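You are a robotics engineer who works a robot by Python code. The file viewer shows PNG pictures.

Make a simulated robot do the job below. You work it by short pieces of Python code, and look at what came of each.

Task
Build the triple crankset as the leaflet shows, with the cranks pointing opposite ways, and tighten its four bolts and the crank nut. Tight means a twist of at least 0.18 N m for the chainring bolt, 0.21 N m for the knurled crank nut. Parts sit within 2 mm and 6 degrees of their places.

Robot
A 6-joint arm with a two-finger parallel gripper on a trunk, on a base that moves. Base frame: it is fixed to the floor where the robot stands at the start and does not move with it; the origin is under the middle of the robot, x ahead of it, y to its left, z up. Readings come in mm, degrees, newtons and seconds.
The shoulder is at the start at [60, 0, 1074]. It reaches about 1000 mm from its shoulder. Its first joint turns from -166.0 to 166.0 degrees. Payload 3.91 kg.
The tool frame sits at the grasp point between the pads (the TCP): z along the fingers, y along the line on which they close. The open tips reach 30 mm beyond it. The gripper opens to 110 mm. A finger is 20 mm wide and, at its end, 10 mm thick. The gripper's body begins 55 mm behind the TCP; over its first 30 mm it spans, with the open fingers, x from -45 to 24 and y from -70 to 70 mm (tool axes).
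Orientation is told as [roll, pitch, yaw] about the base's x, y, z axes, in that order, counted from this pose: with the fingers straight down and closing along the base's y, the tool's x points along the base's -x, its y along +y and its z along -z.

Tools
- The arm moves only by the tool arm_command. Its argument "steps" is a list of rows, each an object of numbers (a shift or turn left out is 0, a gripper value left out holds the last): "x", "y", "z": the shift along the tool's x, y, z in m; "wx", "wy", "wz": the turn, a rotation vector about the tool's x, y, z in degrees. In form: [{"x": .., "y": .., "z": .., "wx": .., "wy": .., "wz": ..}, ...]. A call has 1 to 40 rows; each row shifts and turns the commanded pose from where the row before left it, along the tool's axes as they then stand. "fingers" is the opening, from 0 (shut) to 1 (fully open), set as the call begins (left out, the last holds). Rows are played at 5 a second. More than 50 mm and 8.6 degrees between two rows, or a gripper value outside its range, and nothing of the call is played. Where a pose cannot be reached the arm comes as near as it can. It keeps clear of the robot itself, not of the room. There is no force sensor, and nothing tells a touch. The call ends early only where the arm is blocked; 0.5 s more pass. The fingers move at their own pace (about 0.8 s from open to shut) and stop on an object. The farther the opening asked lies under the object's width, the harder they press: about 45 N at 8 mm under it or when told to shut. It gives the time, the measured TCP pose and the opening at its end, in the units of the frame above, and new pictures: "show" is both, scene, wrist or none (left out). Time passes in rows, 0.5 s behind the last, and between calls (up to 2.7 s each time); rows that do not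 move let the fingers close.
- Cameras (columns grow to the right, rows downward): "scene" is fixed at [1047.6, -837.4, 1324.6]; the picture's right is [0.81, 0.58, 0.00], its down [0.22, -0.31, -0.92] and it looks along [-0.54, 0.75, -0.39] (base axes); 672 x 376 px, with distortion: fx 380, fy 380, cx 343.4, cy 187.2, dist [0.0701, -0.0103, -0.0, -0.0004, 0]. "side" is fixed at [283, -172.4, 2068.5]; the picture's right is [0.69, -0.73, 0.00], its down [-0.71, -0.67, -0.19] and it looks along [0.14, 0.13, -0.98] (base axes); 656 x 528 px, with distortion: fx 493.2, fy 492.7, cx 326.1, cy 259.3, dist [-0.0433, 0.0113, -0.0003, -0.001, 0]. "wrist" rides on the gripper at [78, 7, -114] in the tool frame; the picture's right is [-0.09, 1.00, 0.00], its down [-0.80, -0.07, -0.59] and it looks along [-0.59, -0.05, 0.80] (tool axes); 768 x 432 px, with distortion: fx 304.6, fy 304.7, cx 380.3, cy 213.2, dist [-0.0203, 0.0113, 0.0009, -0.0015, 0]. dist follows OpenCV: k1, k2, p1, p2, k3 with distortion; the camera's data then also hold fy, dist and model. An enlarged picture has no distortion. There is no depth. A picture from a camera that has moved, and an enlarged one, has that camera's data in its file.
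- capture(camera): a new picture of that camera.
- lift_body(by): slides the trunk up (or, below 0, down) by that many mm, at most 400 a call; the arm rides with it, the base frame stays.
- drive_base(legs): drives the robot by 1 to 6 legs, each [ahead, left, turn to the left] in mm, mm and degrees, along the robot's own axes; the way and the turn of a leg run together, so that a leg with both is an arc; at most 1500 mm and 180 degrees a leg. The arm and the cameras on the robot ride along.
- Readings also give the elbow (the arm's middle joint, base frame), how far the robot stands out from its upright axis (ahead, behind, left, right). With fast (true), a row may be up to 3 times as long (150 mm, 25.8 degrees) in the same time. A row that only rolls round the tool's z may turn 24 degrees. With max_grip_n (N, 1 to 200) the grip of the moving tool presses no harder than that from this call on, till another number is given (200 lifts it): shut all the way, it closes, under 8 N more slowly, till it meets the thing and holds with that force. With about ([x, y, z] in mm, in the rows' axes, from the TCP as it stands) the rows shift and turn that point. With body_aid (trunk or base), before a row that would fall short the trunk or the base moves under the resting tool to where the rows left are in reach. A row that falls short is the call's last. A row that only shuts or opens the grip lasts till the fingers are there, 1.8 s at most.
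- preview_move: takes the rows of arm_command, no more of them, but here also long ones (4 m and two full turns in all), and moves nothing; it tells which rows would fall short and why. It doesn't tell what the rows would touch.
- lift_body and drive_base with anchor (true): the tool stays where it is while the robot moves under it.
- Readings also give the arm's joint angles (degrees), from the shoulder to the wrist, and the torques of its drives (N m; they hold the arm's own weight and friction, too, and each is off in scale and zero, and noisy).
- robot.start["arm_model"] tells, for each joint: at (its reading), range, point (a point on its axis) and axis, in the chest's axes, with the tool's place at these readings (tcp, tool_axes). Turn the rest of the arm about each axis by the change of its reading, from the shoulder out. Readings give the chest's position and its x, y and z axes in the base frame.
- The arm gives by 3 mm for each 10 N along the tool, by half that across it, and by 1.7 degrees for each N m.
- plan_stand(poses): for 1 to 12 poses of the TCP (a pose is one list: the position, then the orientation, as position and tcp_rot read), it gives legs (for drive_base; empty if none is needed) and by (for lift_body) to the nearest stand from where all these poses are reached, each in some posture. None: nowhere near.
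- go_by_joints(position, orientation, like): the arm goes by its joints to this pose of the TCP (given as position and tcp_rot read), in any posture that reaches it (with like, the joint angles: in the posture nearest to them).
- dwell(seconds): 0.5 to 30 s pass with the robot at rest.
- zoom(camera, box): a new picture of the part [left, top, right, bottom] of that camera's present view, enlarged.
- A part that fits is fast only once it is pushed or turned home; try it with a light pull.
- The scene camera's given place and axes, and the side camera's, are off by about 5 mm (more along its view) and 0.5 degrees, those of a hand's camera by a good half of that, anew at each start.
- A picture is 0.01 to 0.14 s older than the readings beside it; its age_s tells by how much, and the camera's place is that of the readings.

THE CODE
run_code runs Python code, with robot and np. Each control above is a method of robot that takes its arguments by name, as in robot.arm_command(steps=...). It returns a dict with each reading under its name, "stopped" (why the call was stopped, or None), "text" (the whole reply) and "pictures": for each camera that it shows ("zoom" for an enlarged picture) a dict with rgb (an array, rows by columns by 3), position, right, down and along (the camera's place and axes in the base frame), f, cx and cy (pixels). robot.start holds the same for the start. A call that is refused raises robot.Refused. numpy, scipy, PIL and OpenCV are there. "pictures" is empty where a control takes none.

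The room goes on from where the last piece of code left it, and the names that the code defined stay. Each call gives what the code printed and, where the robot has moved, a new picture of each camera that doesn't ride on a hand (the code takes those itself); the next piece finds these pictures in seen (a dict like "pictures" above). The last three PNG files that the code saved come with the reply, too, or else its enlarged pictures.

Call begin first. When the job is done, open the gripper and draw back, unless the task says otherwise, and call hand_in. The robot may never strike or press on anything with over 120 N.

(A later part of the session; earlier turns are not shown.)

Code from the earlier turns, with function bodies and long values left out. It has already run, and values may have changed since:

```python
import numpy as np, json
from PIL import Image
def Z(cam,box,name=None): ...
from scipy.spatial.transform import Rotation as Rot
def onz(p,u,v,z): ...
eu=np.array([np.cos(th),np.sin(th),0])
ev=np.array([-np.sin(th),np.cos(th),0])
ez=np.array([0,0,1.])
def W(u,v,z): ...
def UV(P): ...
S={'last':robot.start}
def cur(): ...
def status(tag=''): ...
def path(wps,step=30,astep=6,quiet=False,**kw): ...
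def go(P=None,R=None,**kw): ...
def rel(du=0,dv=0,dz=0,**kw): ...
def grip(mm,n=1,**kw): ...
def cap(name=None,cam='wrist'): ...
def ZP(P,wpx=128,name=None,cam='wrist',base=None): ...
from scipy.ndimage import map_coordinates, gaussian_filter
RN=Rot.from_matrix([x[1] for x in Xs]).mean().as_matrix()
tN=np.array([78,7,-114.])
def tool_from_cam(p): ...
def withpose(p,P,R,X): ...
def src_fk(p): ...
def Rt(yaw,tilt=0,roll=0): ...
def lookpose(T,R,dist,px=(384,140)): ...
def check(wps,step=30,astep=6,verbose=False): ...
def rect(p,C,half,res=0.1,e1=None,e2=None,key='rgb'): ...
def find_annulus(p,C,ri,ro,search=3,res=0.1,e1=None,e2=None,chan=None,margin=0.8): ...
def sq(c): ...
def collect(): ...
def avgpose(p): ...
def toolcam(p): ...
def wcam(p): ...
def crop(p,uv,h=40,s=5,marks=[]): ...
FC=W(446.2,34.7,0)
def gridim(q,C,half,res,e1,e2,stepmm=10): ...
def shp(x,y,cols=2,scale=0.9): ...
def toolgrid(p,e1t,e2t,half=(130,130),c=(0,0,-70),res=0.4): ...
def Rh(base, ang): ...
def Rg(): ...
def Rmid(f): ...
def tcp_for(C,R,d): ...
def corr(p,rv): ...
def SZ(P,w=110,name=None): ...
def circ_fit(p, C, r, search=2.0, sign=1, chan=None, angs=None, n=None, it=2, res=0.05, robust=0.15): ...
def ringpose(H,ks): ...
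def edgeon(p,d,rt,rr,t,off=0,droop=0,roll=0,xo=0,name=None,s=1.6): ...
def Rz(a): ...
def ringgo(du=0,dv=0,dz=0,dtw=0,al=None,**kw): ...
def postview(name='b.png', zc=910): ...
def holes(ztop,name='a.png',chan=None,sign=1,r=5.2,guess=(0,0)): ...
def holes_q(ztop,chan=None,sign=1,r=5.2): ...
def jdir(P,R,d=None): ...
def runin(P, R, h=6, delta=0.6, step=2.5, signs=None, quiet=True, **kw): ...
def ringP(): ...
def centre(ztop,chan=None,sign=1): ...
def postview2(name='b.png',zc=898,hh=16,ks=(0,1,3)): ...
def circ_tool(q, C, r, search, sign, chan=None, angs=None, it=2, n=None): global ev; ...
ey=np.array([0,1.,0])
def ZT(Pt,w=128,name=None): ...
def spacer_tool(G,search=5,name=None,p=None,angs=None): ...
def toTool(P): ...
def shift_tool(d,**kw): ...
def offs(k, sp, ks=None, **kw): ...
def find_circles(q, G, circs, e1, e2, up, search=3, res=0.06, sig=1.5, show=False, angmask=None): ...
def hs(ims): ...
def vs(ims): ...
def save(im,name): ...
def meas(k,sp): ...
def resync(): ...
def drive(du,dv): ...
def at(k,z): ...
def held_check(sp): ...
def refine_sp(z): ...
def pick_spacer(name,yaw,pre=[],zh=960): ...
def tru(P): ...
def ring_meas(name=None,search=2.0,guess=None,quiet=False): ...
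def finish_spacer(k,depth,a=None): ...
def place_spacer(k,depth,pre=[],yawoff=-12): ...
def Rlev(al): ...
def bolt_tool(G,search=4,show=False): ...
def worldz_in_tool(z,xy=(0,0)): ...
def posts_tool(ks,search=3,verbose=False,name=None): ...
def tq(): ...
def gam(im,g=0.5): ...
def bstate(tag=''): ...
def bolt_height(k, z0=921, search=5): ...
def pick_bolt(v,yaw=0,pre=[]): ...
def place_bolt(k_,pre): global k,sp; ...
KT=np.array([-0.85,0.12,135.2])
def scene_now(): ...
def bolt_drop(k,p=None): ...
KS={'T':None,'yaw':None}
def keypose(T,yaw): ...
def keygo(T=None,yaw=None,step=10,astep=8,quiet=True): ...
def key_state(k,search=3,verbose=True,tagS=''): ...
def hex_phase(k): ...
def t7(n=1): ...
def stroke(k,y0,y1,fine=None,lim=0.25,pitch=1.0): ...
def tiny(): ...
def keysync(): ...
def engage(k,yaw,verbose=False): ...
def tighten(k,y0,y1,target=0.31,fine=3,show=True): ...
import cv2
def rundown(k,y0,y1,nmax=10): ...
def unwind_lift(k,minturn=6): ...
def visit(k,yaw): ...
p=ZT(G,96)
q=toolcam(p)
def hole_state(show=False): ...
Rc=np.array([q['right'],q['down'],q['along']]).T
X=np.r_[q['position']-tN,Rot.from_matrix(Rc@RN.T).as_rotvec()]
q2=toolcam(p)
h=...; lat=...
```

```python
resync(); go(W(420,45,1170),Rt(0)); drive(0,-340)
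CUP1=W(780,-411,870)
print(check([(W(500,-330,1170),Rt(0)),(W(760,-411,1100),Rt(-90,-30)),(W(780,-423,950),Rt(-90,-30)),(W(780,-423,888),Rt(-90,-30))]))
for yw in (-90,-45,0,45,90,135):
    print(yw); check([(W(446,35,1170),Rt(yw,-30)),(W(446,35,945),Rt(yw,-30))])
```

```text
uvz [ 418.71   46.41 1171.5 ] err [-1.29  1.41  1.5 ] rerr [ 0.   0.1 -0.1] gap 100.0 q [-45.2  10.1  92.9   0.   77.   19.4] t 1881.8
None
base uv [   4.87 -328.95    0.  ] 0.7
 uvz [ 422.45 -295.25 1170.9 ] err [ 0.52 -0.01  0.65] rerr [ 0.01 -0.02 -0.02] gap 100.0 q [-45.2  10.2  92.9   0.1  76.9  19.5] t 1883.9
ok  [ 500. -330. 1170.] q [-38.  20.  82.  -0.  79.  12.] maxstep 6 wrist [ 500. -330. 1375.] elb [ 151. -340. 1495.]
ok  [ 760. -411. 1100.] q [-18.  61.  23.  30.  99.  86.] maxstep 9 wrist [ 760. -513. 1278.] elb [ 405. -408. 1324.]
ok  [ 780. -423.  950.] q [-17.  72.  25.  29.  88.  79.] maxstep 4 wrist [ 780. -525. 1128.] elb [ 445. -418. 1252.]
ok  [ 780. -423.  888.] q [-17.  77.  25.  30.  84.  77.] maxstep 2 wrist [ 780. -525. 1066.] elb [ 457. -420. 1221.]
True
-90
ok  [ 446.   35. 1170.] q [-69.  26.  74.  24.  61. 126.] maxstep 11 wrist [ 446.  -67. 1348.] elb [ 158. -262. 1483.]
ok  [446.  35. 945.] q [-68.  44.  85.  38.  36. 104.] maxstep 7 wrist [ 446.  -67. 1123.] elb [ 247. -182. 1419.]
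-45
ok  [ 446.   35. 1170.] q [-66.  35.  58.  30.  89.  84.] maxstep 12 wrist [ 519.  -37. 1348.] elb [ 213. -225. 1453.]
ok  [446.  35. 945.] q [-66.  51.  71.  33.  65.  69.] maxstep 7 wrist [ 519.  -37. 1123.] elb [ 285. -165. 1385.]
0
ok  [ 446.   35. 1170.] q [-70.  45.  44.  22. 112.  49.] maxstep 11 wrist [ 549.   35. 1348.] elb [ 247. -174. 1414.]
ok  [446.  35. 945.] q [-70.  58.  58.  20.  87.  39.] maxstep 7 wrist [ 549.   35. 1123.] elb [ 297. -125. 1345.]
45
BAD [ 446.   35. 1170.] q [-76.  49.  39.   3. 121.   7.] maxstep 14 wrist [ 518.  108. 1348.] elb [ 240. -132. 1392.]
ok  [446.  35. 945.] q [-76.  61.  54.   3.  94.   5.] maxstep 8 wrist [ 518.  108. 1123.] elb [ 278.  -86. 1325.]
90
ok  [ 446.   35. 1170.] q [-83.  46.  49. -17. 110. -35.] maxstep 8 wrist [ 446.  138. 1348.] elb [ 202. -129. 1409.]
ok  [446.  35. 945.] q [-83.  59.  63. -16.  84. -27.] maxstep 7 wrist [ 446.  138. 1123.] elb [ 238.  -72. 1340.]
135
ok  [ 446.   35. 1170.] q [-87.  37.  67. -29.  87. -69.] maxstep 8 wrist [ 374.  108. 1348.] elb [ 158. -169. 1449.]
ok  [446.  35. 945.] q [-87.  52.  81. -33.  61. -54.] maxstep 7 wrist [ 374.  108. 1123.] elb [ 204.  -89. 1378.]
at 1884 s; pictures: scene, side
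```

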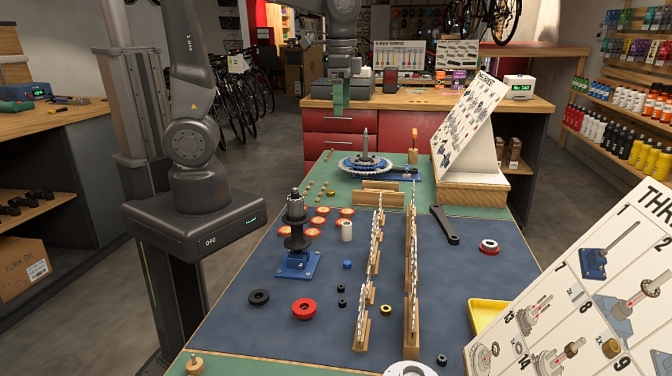

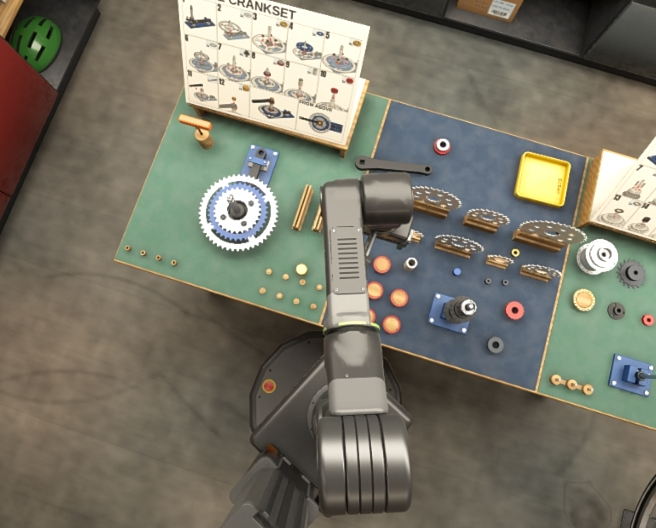

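```python
R1=Rt(-120,-30)
def tcp_for(Pt,Gt,R): return Pt-R@np.array(Gt,float)
wp=[(W(520,-400,1160),Rt(-20,0)),(W(700,-420,1130),Rt(-90,-15)),(tcp_for(W(780,-411,1050),[0,0,25],R1),R1),(tcp_for(W(780,-411,950),[0,0,25],R1),R1)]
if check(wp+[(tcp_for(W(780,-411,865),[0,0,25],R1),R1)]):
    path(wp); resync(); b=cap('w.png'); p=ZP(CUP1,128,'z.png'); ZP(CUP1,70,'s.png',cam='scene')
```

```text
ok  [ 520. -400. 1160.] q [-29.  23.  79.  -0.  78.  23.] maxstep 6 wrist [ 520. -400. 1365.] elb [ 175. -354. 1489.]
ok  [ 700. -420. 1130.] q [-21.  49.  41.  15.  91.  86.] maxstep 9 wrist [ 700. -473. 1328.] elb [ 346. -383. 1393.]
ok  [ 773.75 -421.83 1071.65] q [-18.  56.  38.  28.  76. 107.] maxstep 6 wrist [ 723. -511. 1249.] elb [ 380. -405. 1355.]
ok  [ 773.75 -421.83  971.65] q [-17.  62.  43.  30.  66. 102.] maxstep 5 wrist [ 723. -511. 1149.] elb [ 406. -410. 1321.]
ok  [ 773.75 -421.83  886.65] q [-17.  68.  44.  32.  60.  97.] maxstep 3 wrist [ 723. -511. 1064.] elb [ 432. -414. 1279.]
 uvz [ 770.37 -419.42  972.1 ] err [-3.38  2.41  0.45] rerr [-0.43  0.05 -0.1 ] gap 100.0 q [-17.3  61.   44.   30.   66.1 101.7] t 1890.3
at 1890 s; pictures: scene, side, w.png, z.png, s.png
```

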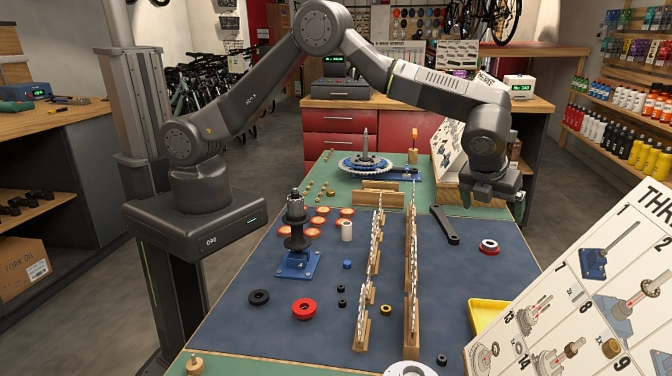

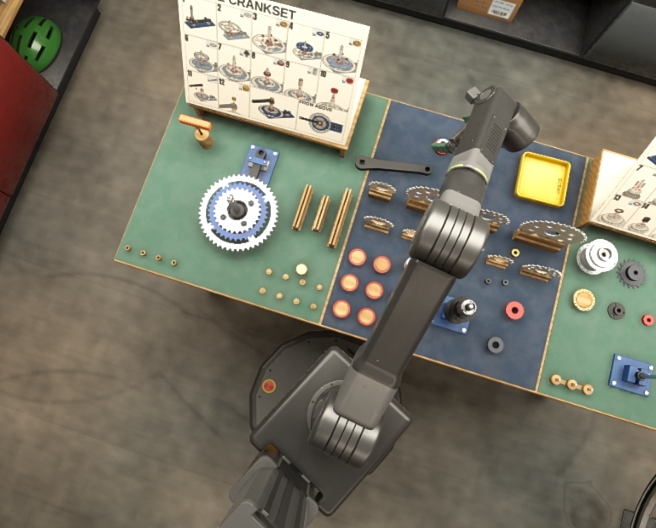

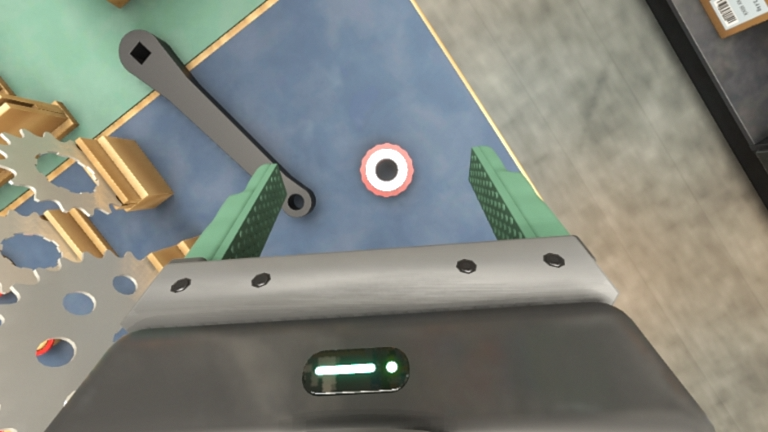

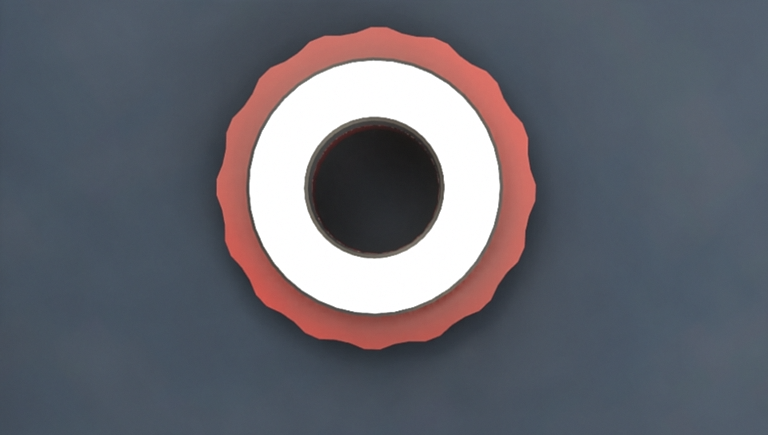

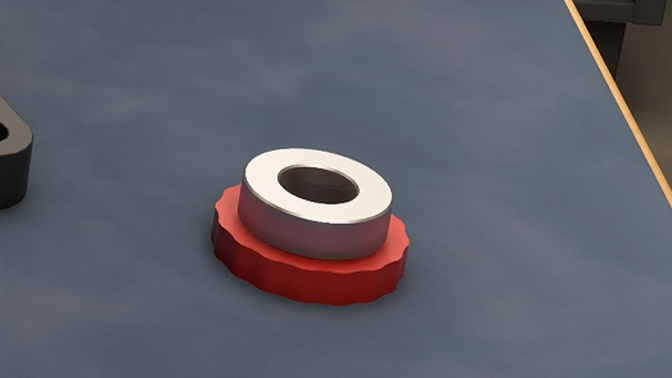

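```python
p=ZP(W(784,-409,870.3),128); q=wcam(p)
def radial(q,C,e1,e2,rmax,res=0.05):
    im=rect(q,C,rmax,res,e1,e2).astype(np.float32); n=im.shape[0]//2
    pol=cv2.warpPolar(im,(n,360),(n,n),n,cv2.WARP_POLAR_LINEAR); g=np.sqrt((gaussian_filter(np.sqrt(pol),(0,1.5,0),order=(0,1,0))**2).sum(2)).mean(0)
    from scipy.signal import find_peaks
    pk,_=find_peaks(g,height=g.max()*0.12); return [(round(i*res,2),round(float(g[i]),2)) for i in pk]
C0=onz(q,376,187,870.3) if False else None
Image.fromarray(p['rgb']).save('z.png')
pc1=wcam(ZP(W(675,-222,865),128,'c1.png')); pc2=wcam(ZP(W(702,-390,865),128,'c2.png'))
```

```text
at 1890 s; pictures: z.png, c1.png, c2.png
```

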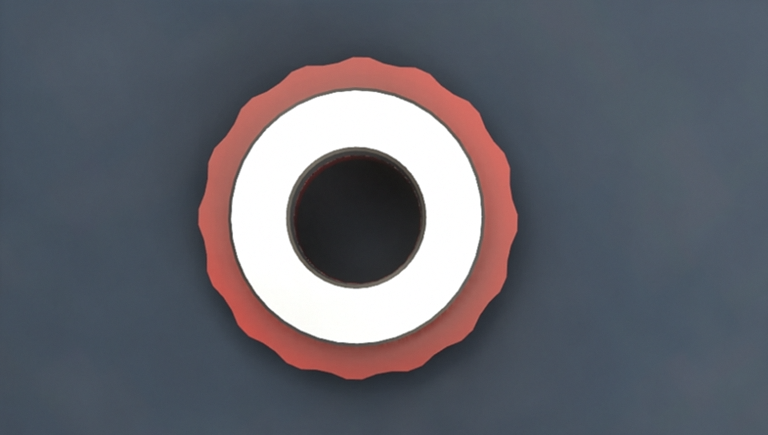

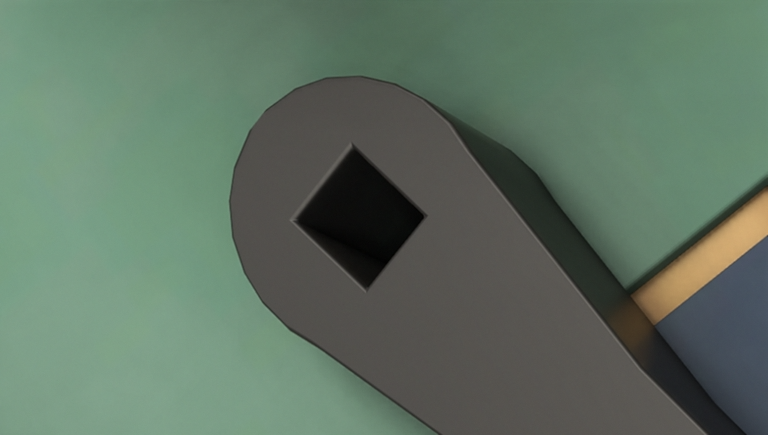

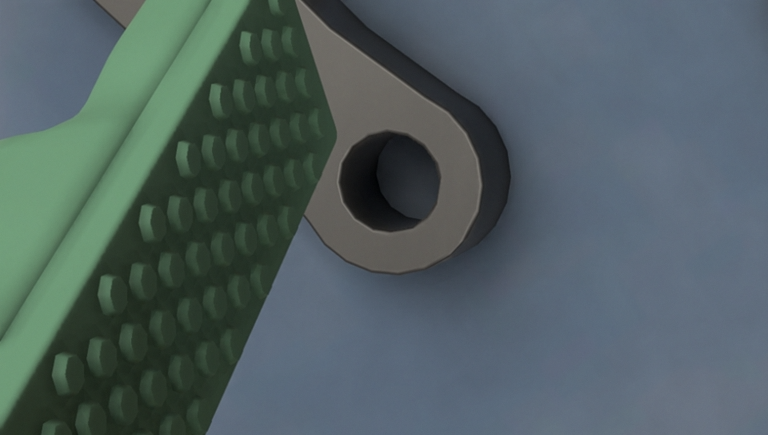

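```python
C=onz(q,356,217,870.3); print(UV(C), 'cam',UV(q['position']))
print(radial(q,C,eu,ev,25))
for z in (865.3,866.3):
    sq=np.array([UV(onz(pc1,u_,v_,z)) for u_,v_ in [(352,143),(428,215),(367,291),(291,220)]]); eye=UV(onz(pc2,390,181,z))
    print(z,sq.mean(0),np.linalg.norm(np.diff(np.r_[sq,sq[:1]],axis=0),axis=1),np.degrees(np.arctan2(*np.diff(np.r_[sq,sq[:1]],axis=0)[:,[1,0]].T)),eye,np.linalg.norm(eye-sq.mean(0)),np.degrees(np.arctan2(*(eye-sq.mean(0))[[1,0]])))
print('eye bottom check',UV(onz(pc2,425,174,850.3)))
bb=wcam(cap()); Image.fromarray(gridim(bb,W(690,-310,865.3),(50,115),0.25,-ev*0+eu,-ev)).save('cr.png')
```

```text
[ 784.19 -407.76  870.3 ] cam [ 784.35 -413.96 1111.22]
[(np.float64(8.65), 0.69), (np.float64(9.15), 1.76), (np.float64(16.4), 1.89), (np.float64(16.75), 0.48), (np.float64(20.65), 0.49)]
865.3 [ 676.38 -221.22  865.3 ] [13.05 13.13 13.05 13.18] [ -78.64 -169.01  101.61   10.99] [ 708.51 -386.81  865.3 ] 168.68317447707335 -79.02233317598971
866.3 [ 676.82 -222.    866.3 ] [12.99 13.07 13.   13.13] [ -78.64 -169.01  101.61   10.99] [ 708.81 -386.92  866.3 ] 167.99723585537336 -79.02233317598974
eye bottom check [ 708.71 -387.24  850.3 ]
at 1890 s; pictures: cr.png
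```

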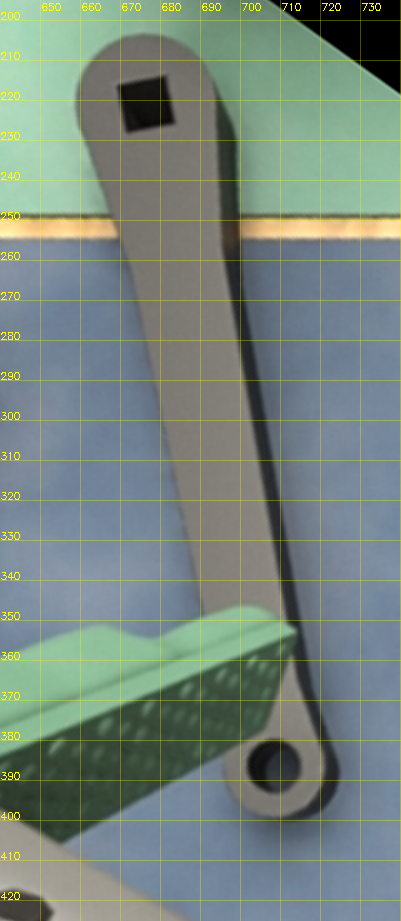

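```python
CUPC=[(9.15,0,1),(16.4,0,1)]
def see(Cw,circs,w=128,search=4,show=False):
    b=cap(); P,R=avgpose(b); up=R.T@ez; G=R.T@(Cw-P); p=ZT(G,w); q=toolcam(p)
    e1=np.cross(ey,up); e1/=np.linalg.norm(e1); e2=np.cross(up,e1)
    Ct,sc,cf,im=find_circles(q,G,circs,e1,e2,up,search=search,show=True); S['sim']=im; S['sp']=p
    return dict(Ct=Ct,C=P+R@Ct,P=P,R=R,cf=cf,o=P+R@q['position'],q=q,up=up,e1=e1,e2=e2)
def tri2(obs):
    A=np.zeros((3,3));b=np.zeros(3);rs=[]
    for ob in obs:
        d=ob['C']-ob['o']; d/=np.linalg.norm(d); M=np.eye(3)-np.outer(d,d); A+=M; b+=M@ob['o']; rs.append((ob['o'],M))
    P=np.linalg.solve(A,b); return P,[round(float(np.linalg.norm(M@(P-o))),2) for o,M in rs]
CUP1=C.copy(); G1=np.array([-2.9,0,24.0]); obs=[see(CUP1,CUPC)]
side=R1@ey
for off in (45,-45):
    go(tcp_for(CUP1+45*ez+side*off,G1,R1),R1,quiet=True); S['last']=robot.dwell(seconds=0.5); obs.append(see(CUP1,CUPC,w=150))
for o in obs: print(UV(o['C']),round(o['cf'],1),UV(o['o']))
Pc,res=tri2(obs); print(UV(Pc),res)
grip(56); resync(); go(tcp_for(CUP1+20*ez,G1,R1),R1); o=see(CUP1,CUPC,w=170); print(UV(o['C']),o['Ct'],radial(o['q'],o['Ct'],o['e1'],o['e2'],25)); cap('w.png'); ZP(CUP1+10*ez,70,'s.png',cam='scene')
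```

```text
[ 784.13 -407.79  870.3 ] 4.5 [ 784.35 -413.96 1111.22]
[ 784.36 -408.57  870.3 ] 3.7 [ 832.83 -433.9  1077.38]
[ 783.93 -407.88  870.3 ] 3.3 [ 754.14 -389.6  1077.96]
[ 784.09 -408.05  868.7 ] [0.3, 0.34, 0.08]
gap 55.8
 uvz [ 780.15 -416.76  914.3 ] err [ 0.7  -0.78  1.77] rerr [0.26 0.05 0.2 ] gap 55.8 q [-17.6  66.6  42.7  31.8  62.4  99.1] t 1895.1
[ 784.33 -408.19  870.3 ] [-14.21  -0.44  41.91] [(np.float64(8.7), 0.9), (np.float64(9.2), 2.33), (np.float64(16.45), 2.36), (np.float64(16.8), 0.49), (np.float64(20.7), 0.3)]
at 1895 s; pictures: scene, side, w.png, s.png
```

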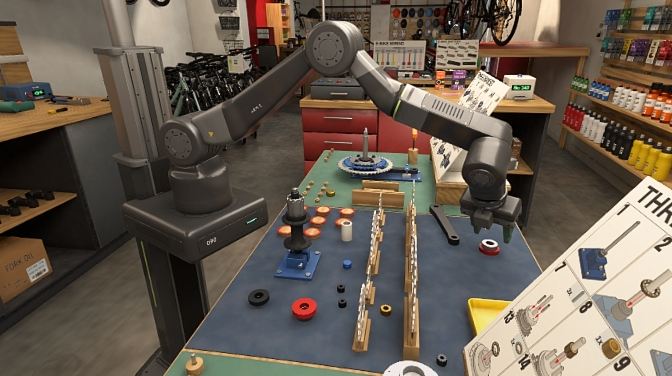

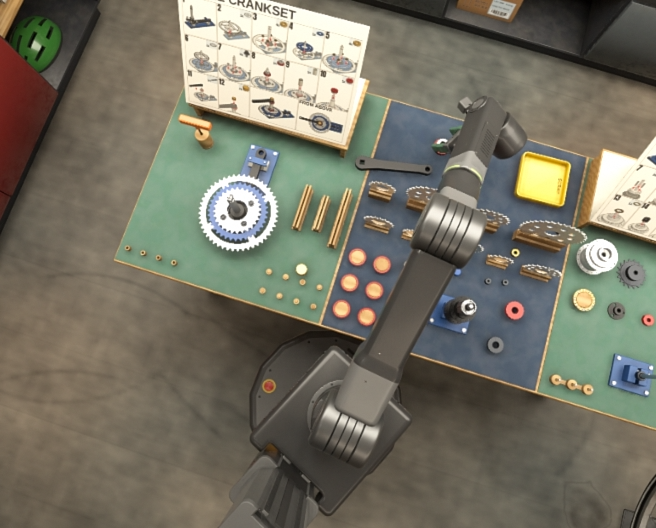

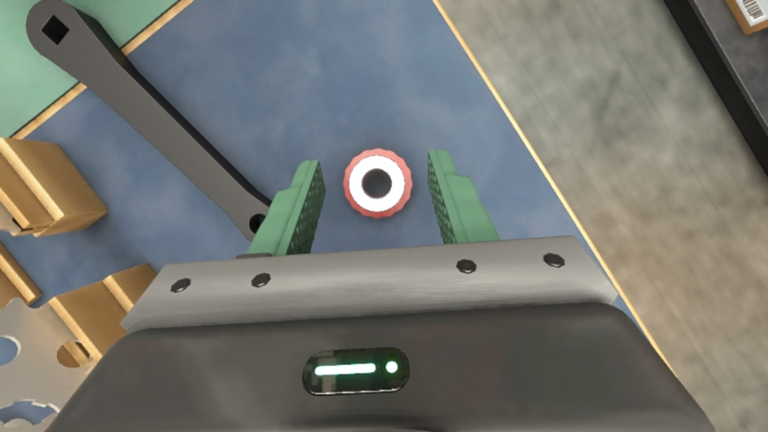

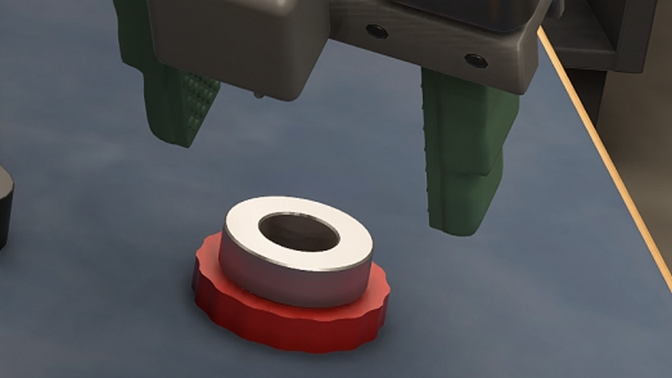

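```python
CUP1=o['C'].copy(); CUP1[2]=869.5; CUPC=[(9.2,0,1),(16.5,0,1)]
def servo(Cw,circs,Gt,w=170,tol=0.6,n=5,gain=0.8,step=6,verbose=True):
    for i in range(n):
        o=see(Cw,circs,w=w); d=o['R']@(o['Ct']-Gt)
        if verbose: print('off',UV(d),'cf',round(o['cf'],1),'tq',tq())
        if np.linalg.norm(d)<tol: break
        go(S['P']+d*(gain if np.linalg.norm(d)<5 else 0.95),step=step,quiet=True)
    return o
o=servo(CUP1,CUPC,G1,tol=0.8); ZP(CUP1,70,'s0.png',cam='scene')
grip(0,2,max_grip_n=40); status(); o=see(CUP1,CUPC,w=170); print(o['Ct'],UV(o['C']),tq()); Image.fromarray(S['sp']['rgb']).save('z.png'); ZP(CUP1,70,'s.png',cam='scene')
```

```text
off [ -0.84  -0.42 -21.97] cf 4.4 tq [-29.38  -8.84  -0.3    0.07]
off [-0.57 -0.22  1.1 ] cf 4.6 tq [-30.66  -8.26  -0.29   0.08]
off [-0.49 -0.21  0.8 ] cf 4.5 tq [-30.34  -8.57  -0.19   0.13]
off [ 0.16  0.94 -0.72] cf 4.7 tq [-29.63  -8.74  -0.14   0.09]
off [ 0.11 -0.09  0.24] cf 4.6 tq [-30.06  -8.31  -0.3    0.12]
gap 32.2
 uvz [ 779.66 -417.52  892.8 ] err [ 1.73 -1.56  0.19] rerr [ 0.17 -0.1   0.  ] gap 32.2 q [-17.5  68.2  43.   32.3  60.7  97.9] t 1899.1
[-3.34  0.21 24.21] [ 784.5  -408.36  869.5 ] [-30.44  -8.08  -0.18   0.16]
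at 1899 s; pictures: scene, side, s0.png, z.png, s.png
```

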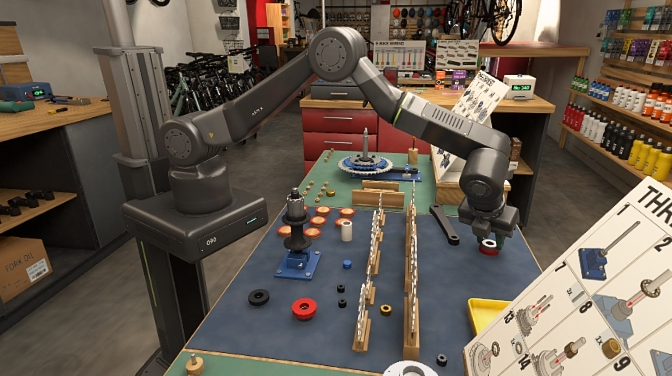

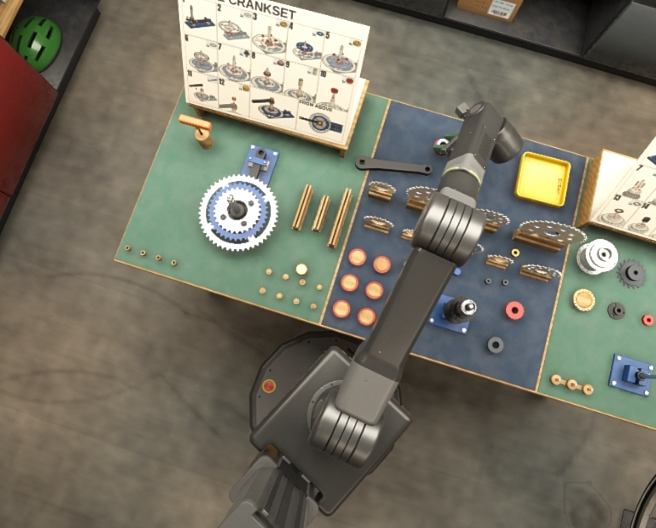

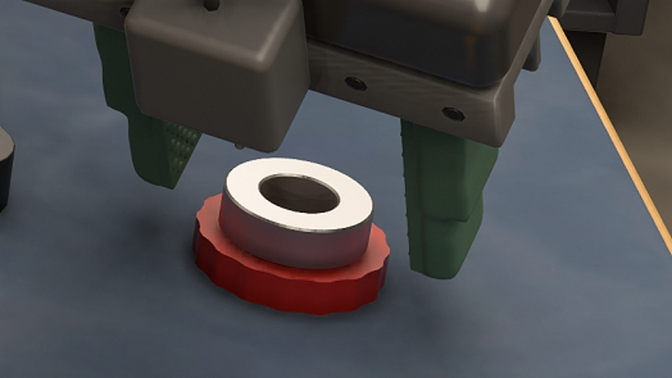

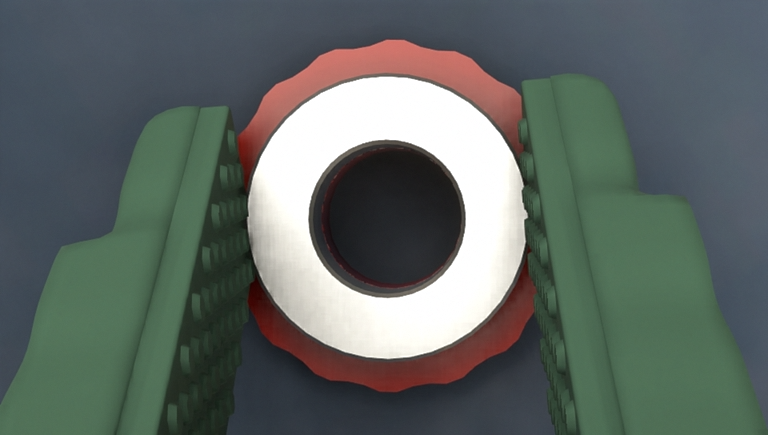

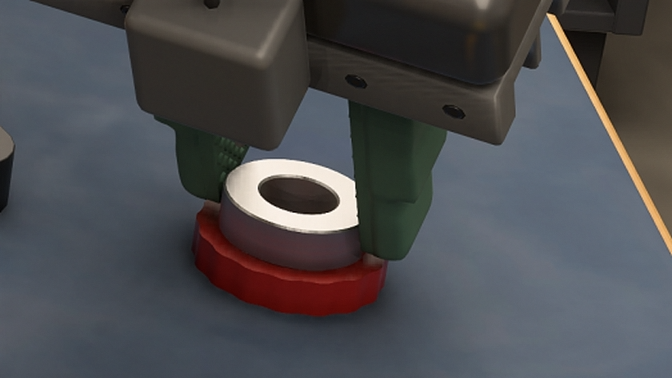

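```python
HG=o['Ct'].copy(); HU=o['up'].copy(); HE1,HE2=o['e1'],o['e2']; REF=S['sp']
def held(circs=None,w=170,Gt=None):
    Gt=HG if Gt is None else Gt
    p=ZT(HG,w); q=toolcam(p); S['hq']=q
    C,sc,cf=find_circles(q,Gt,circs or CUPC,HE1,HE2,HU,search=2); return C,cf
rel(0,0,25,step=6); C,cf=held(); print(C-HG,cf,tq()); a=S['hq']['rgb']
rel(0,0,150,step=25); C,cf=held(); print(C-HG,cf,tq()); Image.fromarray(S['hq']['rgb']).save('z.png')
ZP(S['P']+S['R']@HG,60,'s.png',cam='scene')
R2=Rt(-90,-30)
wp=[(W(700,-420,1130),Rt(-100,-30)),(W(520,-300,1130),R2),(tcp_for(FC*[1,1,0]+1090*ez,HG,R2),R2),(tcp_for(FC*[1,1,0]+929*ez,HG,R2),R2)]
check(wp); print(FC)
```

```text
uvz [ 780.59 -415.64  917.3 ] err [ 2.66  0.33 -0.31] rerr [ 0.17 -0.1   0.  ] gap 32.2 q [-17.6  66.2  42.8  31.7  62.5  99.3] t 1900.6
[0.   0.01 0.  ] 4.786795616149902 [-29.84  -8.99  -0.27   0.06]
 uvz [ 777.86 -415.08 1067.4 ] err [-0.07  0.89 -0.21] rerr [ 0.09 -0.05  0.1 ] gap 32.2 q [-17.8  56.6  37.3  28.7  75.5 107.5] t 1902.2
[0.01 0.01 0.01] 4.618015289306641 [-28.64 -10.2   -0.29   0.06]
ok  [ 700. -420. 1130.] q [-16.  48.  43.  30.  89.  90.] maxstep 6 wrist [ 682. -521. 1308.] elb [ 339. -406. 1398.]
ok  [ 520. -300. 1130.] q [-27.  25.  80.  31.  76.  83.] maxstep 11 wrist [ 520. -402. 1308.] elb [ 194. -355. 1484.]
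ok  [ 445.99   25.49 1112.64] q [-68.  28.  80.  27.  54. 120.] maxstep 7 wrist [ 446.  -77. 1290.] elb [ 173. -251. 1476.]
ok  [445.99  25.49 951.64] q [-67.  42.  86.  38.  37. 104.] maxstep 6 wrist [ 446.  -77. 1129.] elb [ 245. -189. 1425.]
[385.04 228.13   0.  ]
at 1902 s; pictures: scene, side, z.png, s.png
```

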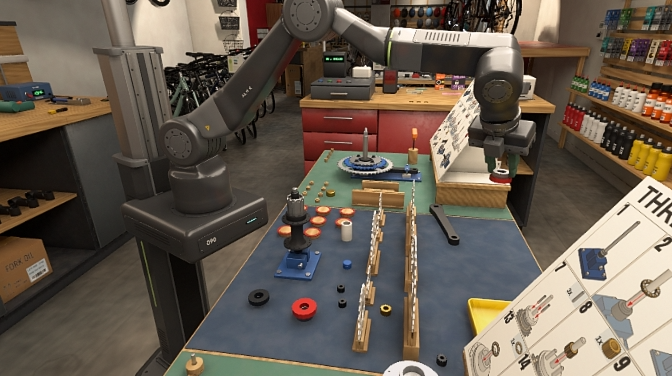

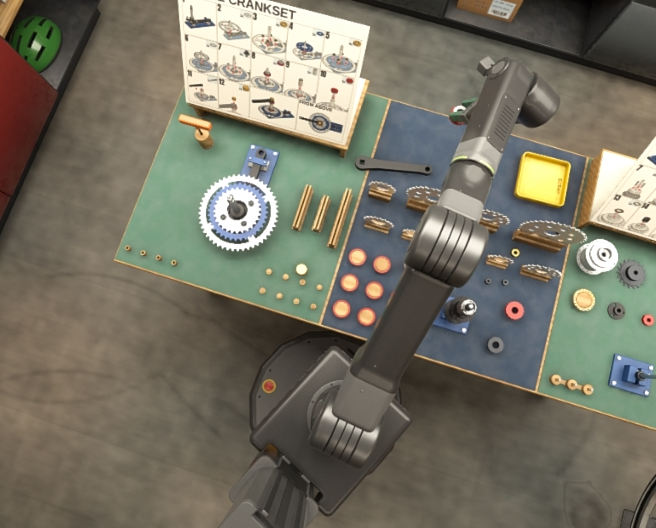

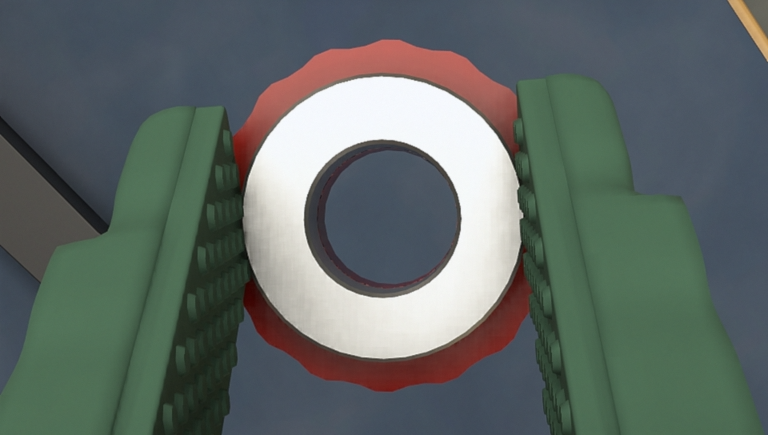

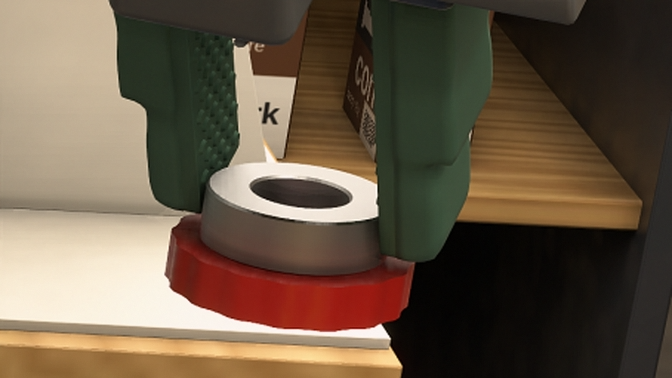

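```python
def levelR(yaw,tilt):
    R=Rt(yaw,tilt); a=R@HU; rv=np.cross(a,ez); return Rot.from_rotvec(rv).as_matrix()@R
R2=levelR(-10,-30); print(UV(np.degrees(Rot.from_matrix(R2@Rt(-10,-30).T).as_rotvec())))
resync()
wp=[(W(700,-420,1130),Rt(-100,-30)),(W(480,-300,1130),Rt(-70,-30)),(W(450,-80,1120),Rt(-30,-30)),(tcp_for(FC+1080*ez,HG,R2),R2)]
if check(wp+[(tcp_for(FC+929*ez,HG,R2),R2)]):
    path(wp); resync(); go(tcp_for(FC+1050*ez,HG,R2),R2,step=10); S['last']=robot.dwell(seconds=0.5)
    C,cf=held(); print(C-HG,cf); Image.fromarray(S['hq']['rgb']).save('z.png'); cap('w.png'); ZP(FC+1010*ez,110,'s.png',cam='scene')
```

```text
[ 0.01  0.2  -0.  ]
ok  [ 700. -420. 1130.] q [-16.  48.  43.  30.  89.  90.] maxstep 9 wrist [ 682. -521. 1308.] elb [ 339. -406. 1398.]
ok  [ 480. -300. 1130.] q [-28.  25.  81.  29.  85.  67.] maxstep 9 wrist [ 515. -396. 1308.] elb [ 190. -353. 1485.]
ok  [ 450.  -80. 1120.] q [-57.  34.  70.  26.  92.  59.] maxstep 6 wrist [ 539. -131. 1298.] elb [ 226. -255. 1458.]
ok  [ 455.32   32.89 1102.61] q [-68.  46.  52.  24. 100.  53.] maxstep 7 wrist [ 557.   15. 1280.] elb [ 261. -173. 1407.]
ok  [455.32  32.89 951.61] q [-68.  56.  59.  23.  84.  46.] maxstep 6 wrist [ 557.   15. 1129.] elb [ 301. -137. 1353.]
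 uvz [ 455.34   31.39 1102.1 ] err [ 0.03 -1.5  -0.51] rerr [0.21 0.06 0.1 ] gap 32.2 q [-67.2  45.9  52.7  23.8 100.2  52. ] t 1908.3
 uvz [ 456.14   33.   1073.5 ] err [0.82 0.12 0.89] rerr [-0.33 -0.04  0.  ] gap 32.2 q [-67.4  47.6  54.3  23.3  97.2  51. ] t 1909.4
[0.01 0.03 0.01] 3.1060383319854736
at 1910 s; pictures: scene, side, z.png, w.png, s.png
```

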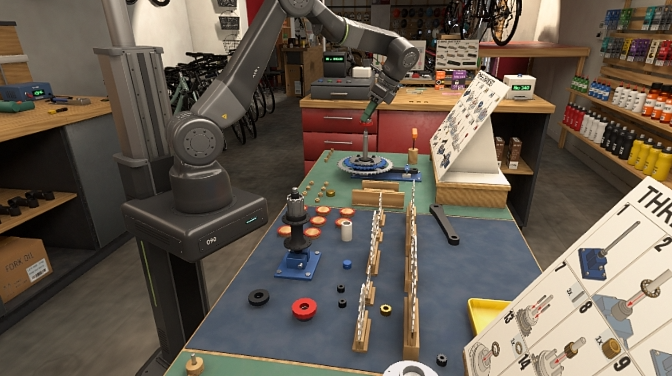

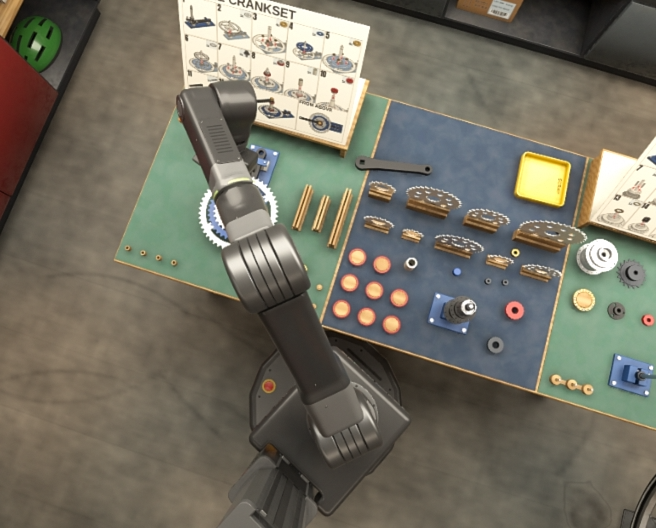

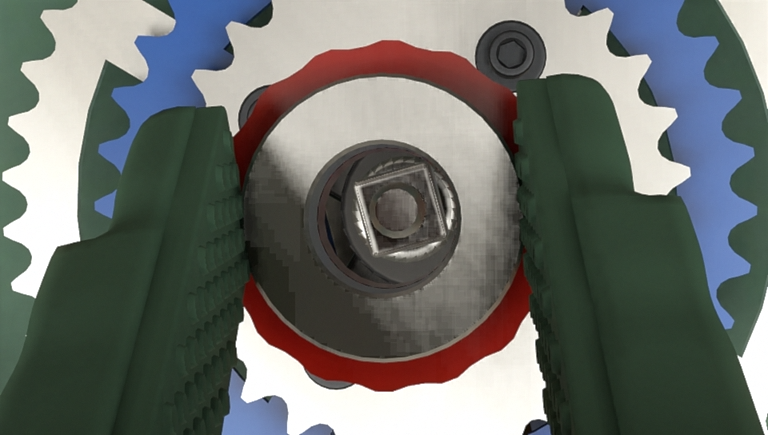

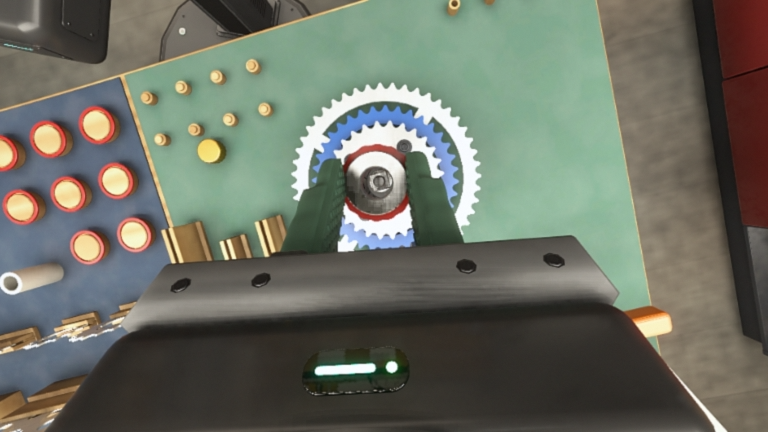

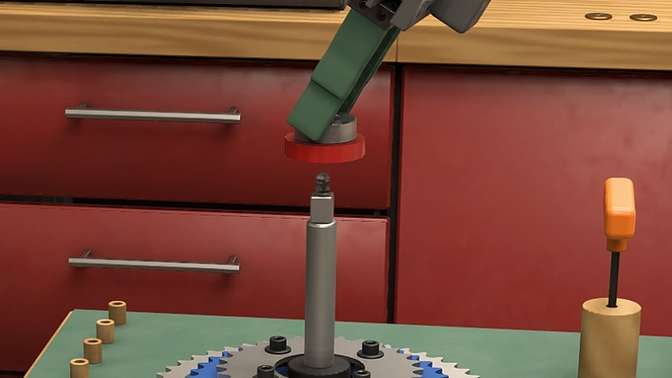

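```python
STUDC=[(3.0,0,1),(3.85,-0.8,0.8)]
STUD=FC+1019.3*ez; HH=19.0
def stud_off(tagS='',w=128,search=3):
    o=see(STUD,STUDC,w=w,search=search); up=o['up']; B=HG-HU*HH
    d=o['Ct']-B; h=-d@up; lat=o['R']@(d+h*up); zb=(o['P']+o['R']@B)[2]
    print(tagS,'lat',UV(lat)[:2],'bottom z',round(zb,1),'cf',round(o['cf'],1),'tq',tq(),'zerr',round(o['P'][2]-S['P'][2],1),'stud',UV(o['C'])[:2]); return lat,zb,o
lat,zb,o=stud_off(); print(radial(o['q'],o['Ct'],o['e1'],o['e2'],10)); Image.fromarray(S['sim']).save('a0.png')
assert np.linalg.norm(lat)<3
go(S['P']+lat-ez*(zb-1010.5),step=5,quiet=True); lat,zb,o=stud_off(); Image.fromarray(S['sim']).save('a1.png'); Image.fromarray(S['sp']['rgb']).save('a2.png')
```

```text
lat [-0.69  0.4 ] bottom z 1031.9 cf 1.3 tq [-24.76  -8.89   0.26   0.11] zerr 0.9 stud [445.13  34.41]
[(np.float64(0.35), 0.09), (np.float64(0.55), 0.1), (np.float64(1.4), 0.09), (np.float64(2.7), 0.19), (np.float64(3.0), 0.73), (np.float64(3.9), 0.74), (np.float64(4.15), 0.51), (np.float64(4.45), 0.35), (np.float64(4.85), 0.42), (np.float64(5.1), 0.46), (np.float64(5.35), 0.51), (np.float64(5.6), 0.51), (np.float64(5.95), 0.61), (np.float64(6.25), 0.41), (np.float64(6.5), 0.45), (np.float64(7.1), 0.42), (np.float64(8.0), 0.35), (np.float64(8.8), 0.42), (np.float64(9.45), 0.2), (np.float64(9.75), 0.26)]
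 lat [0.66 0.08] bottom z 1008.9 cf 2.3 tq [-24.45  -8.75   0.15   0.12] zerr -0.6 stud [445.39  34.42]
at 1911 s; pictures: scene, side, a0.png, a1.png, a2.png
```

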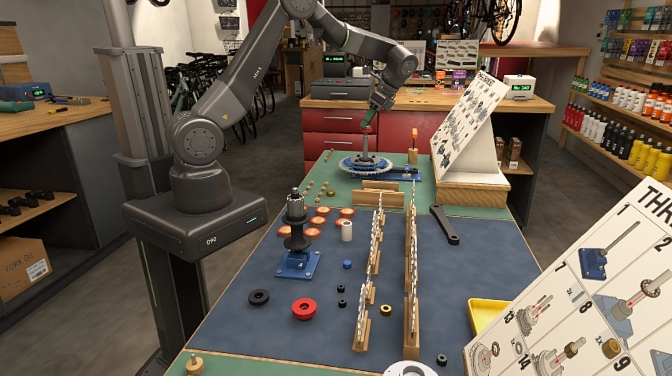

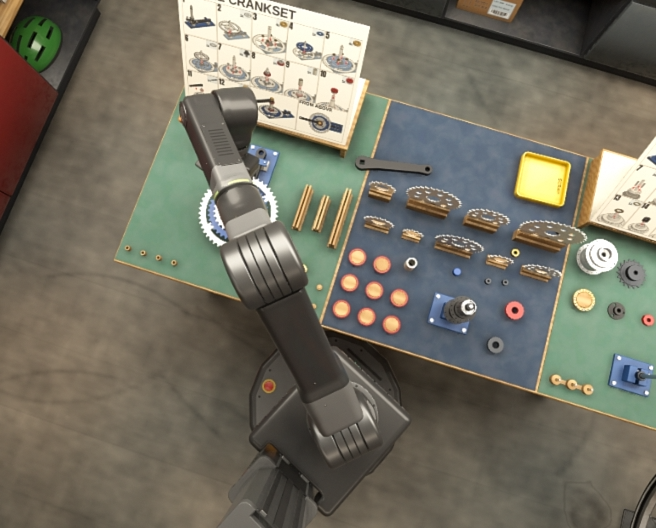

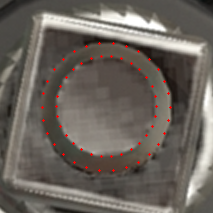

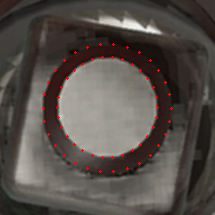

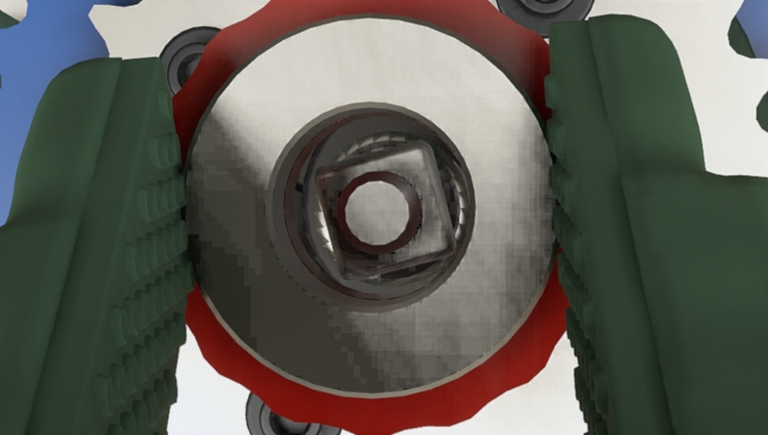

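```python
STUDC=[(3.05,0,1),(3.9,-0.8,0.8)]
def lower_to(z,step=2,g=0.6):
    global lat,zb,o
    go(S['P']+lat*g-ez*(zb-z),step=step,quiet=True); lat,zb,o=stud_off()
    C,cf=held(); print('   in grip',C-HG); return zb-z<2.2 and np.linalg.norm(C-HG)<0.5
ok=lower_to(1003.5,1.5)
if ok: ok=lower_to(995,2)
if ok: ok=lower_to(988.5,1.5)
print(ok); Image.fromarray(S['hq']['rgb']).save('a2.png'); ZP(FC+990*ez,110,'s.png',cam='scene')
```

```text
lat [ 0.31 -0.15] bottom z 1004.9 cf 2.2 tq [-24.99  -8.35   0.18   0.08] zerr 0.8 stud [445.81  35.07]
   in grip [0.01 0.03 0.  ]
 lat [-0.31 -0.14] bottom z 996.0 cf 2.1 tq [-25.25  -8.3    0.21   0.07] zerr 1.8 stud [444.57  34.57]
   in grip [0.   0.03 0.  ]
 lat [ 0.22 -0.11] bottom z 988.2 cf 2.2 tq [-25.12  -8.25   0.18   0.08] zerr 1.6 stud [445.55  34.87]
   in grip [0.   0.03 0.  ]
True
at 1915 s; pictures: scene, side, a2.png, s.png
```

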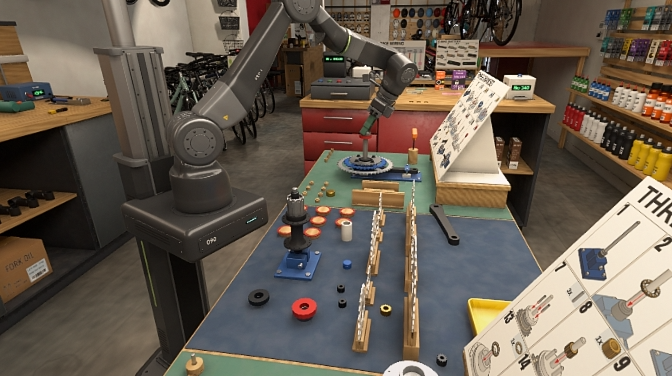

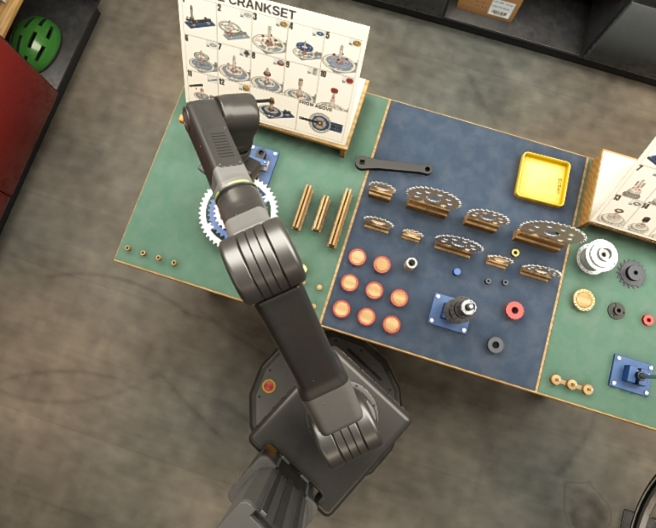

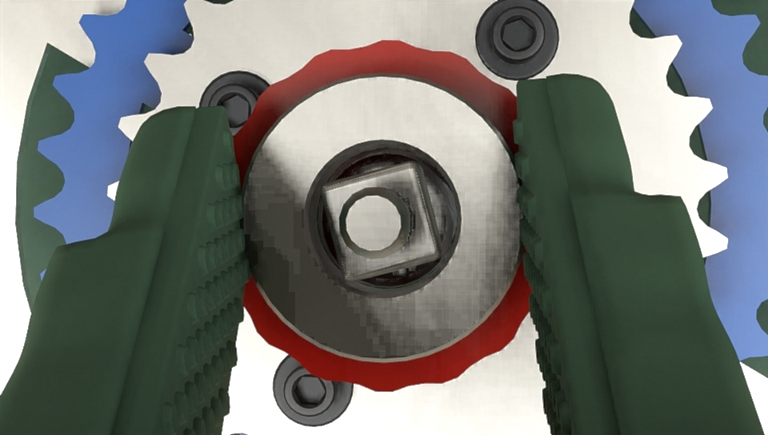

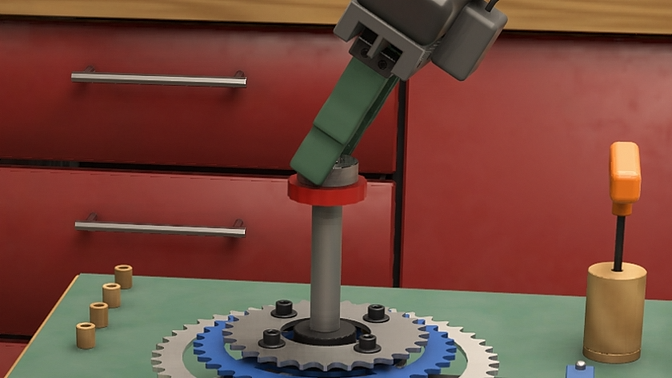

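```python
for z in (968,948,928,913):
    ok=lower_to(z,4,g=0.4)
    if not ok: break
print(ok); cap('w.png'); ZP(FC+960*ez,130,'s.png',cam='scene')
```

```text
lat [-0.22 -0.25] bottom z 967.1 cf 2.1 tq [-26.02  -7.85   0.17   0.07] zerr 0.6 stud [444.91  34.65]
   in grip [0.   0.04 0.  ]
 lat [-0.22 -0.23] bottom z 948.2 cf 2.1 tq [-25.41  -8.39   0.09   0.09] zerr 0.8 stud [446.32  34.4 ]
   in grip [-0.01  0.04 -0.  ]
 lat [-0.19 -0.07] bottom z 928.2 cf 2.0 tq [-26.31  -7.51   0.2    0.11] zerr 1.1 stud [445.01  34.32]
   in grip [-0.   -0.22 -0.  ]
 lat [-0.38  0.41] bottom z 912.2 cf 1.7 tq [-26.57  -7.43  -0.01   0.11] zerr 0.3 stud [445.29  35.78]
   in grip [-0.01 -0.19 -0.01]
True
at 1921 s; pictures: scene, side, w.png, s.png
```

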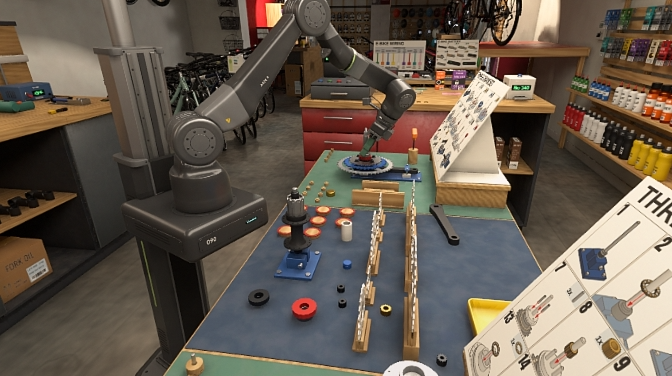

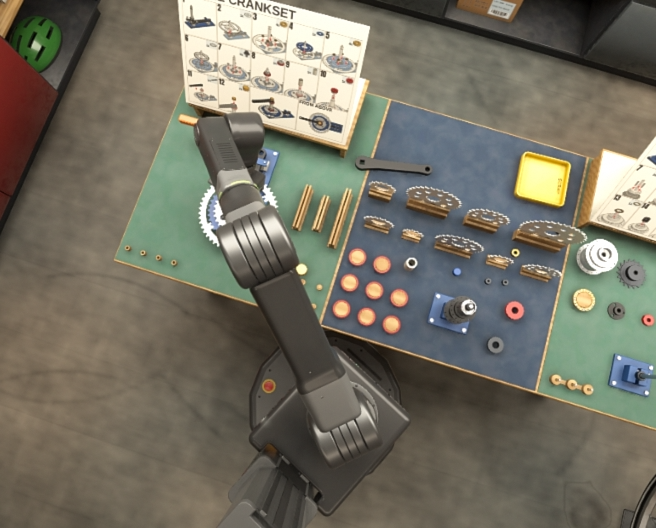

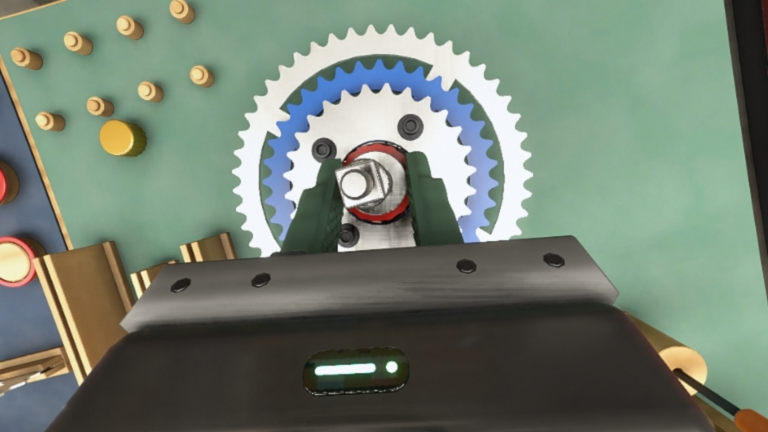

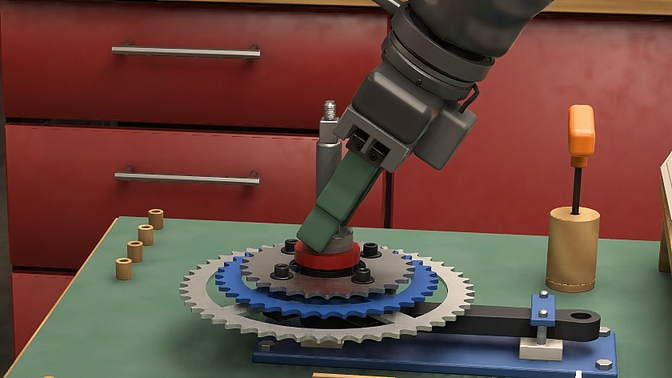

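```python
def zb_now(): 
    P,R=avgpose(cap()); return (P+R@(HG-HU*HH))[2], P[2]-S['P'][2]
for i in range(6):
    rel(0,0,-1.6,quiet=True); S['last']=robot.dwell(seconds=0.5); z,e=zb_now(); print(round(z,1),round(e,1),tq())
    if e>4.2: break
print(held()[0]-HG); ZP(FC+920*ez,56,'s.png',cam='scene')
```

```text
911.0 0.7 [-26.55  -7.52   0.27   0.09]
910.9 2.1 [-25.19  -6.88   0.11   0.15]
910.9 3.7 [-23.82  -6.79  -0.46   0.16]
910.5 5.0 [-20.54  -5.86  -0.64   0.16]
[-0.01  0.04 -0.01]
at 1924 s; pictures: scene, side, s.png
```

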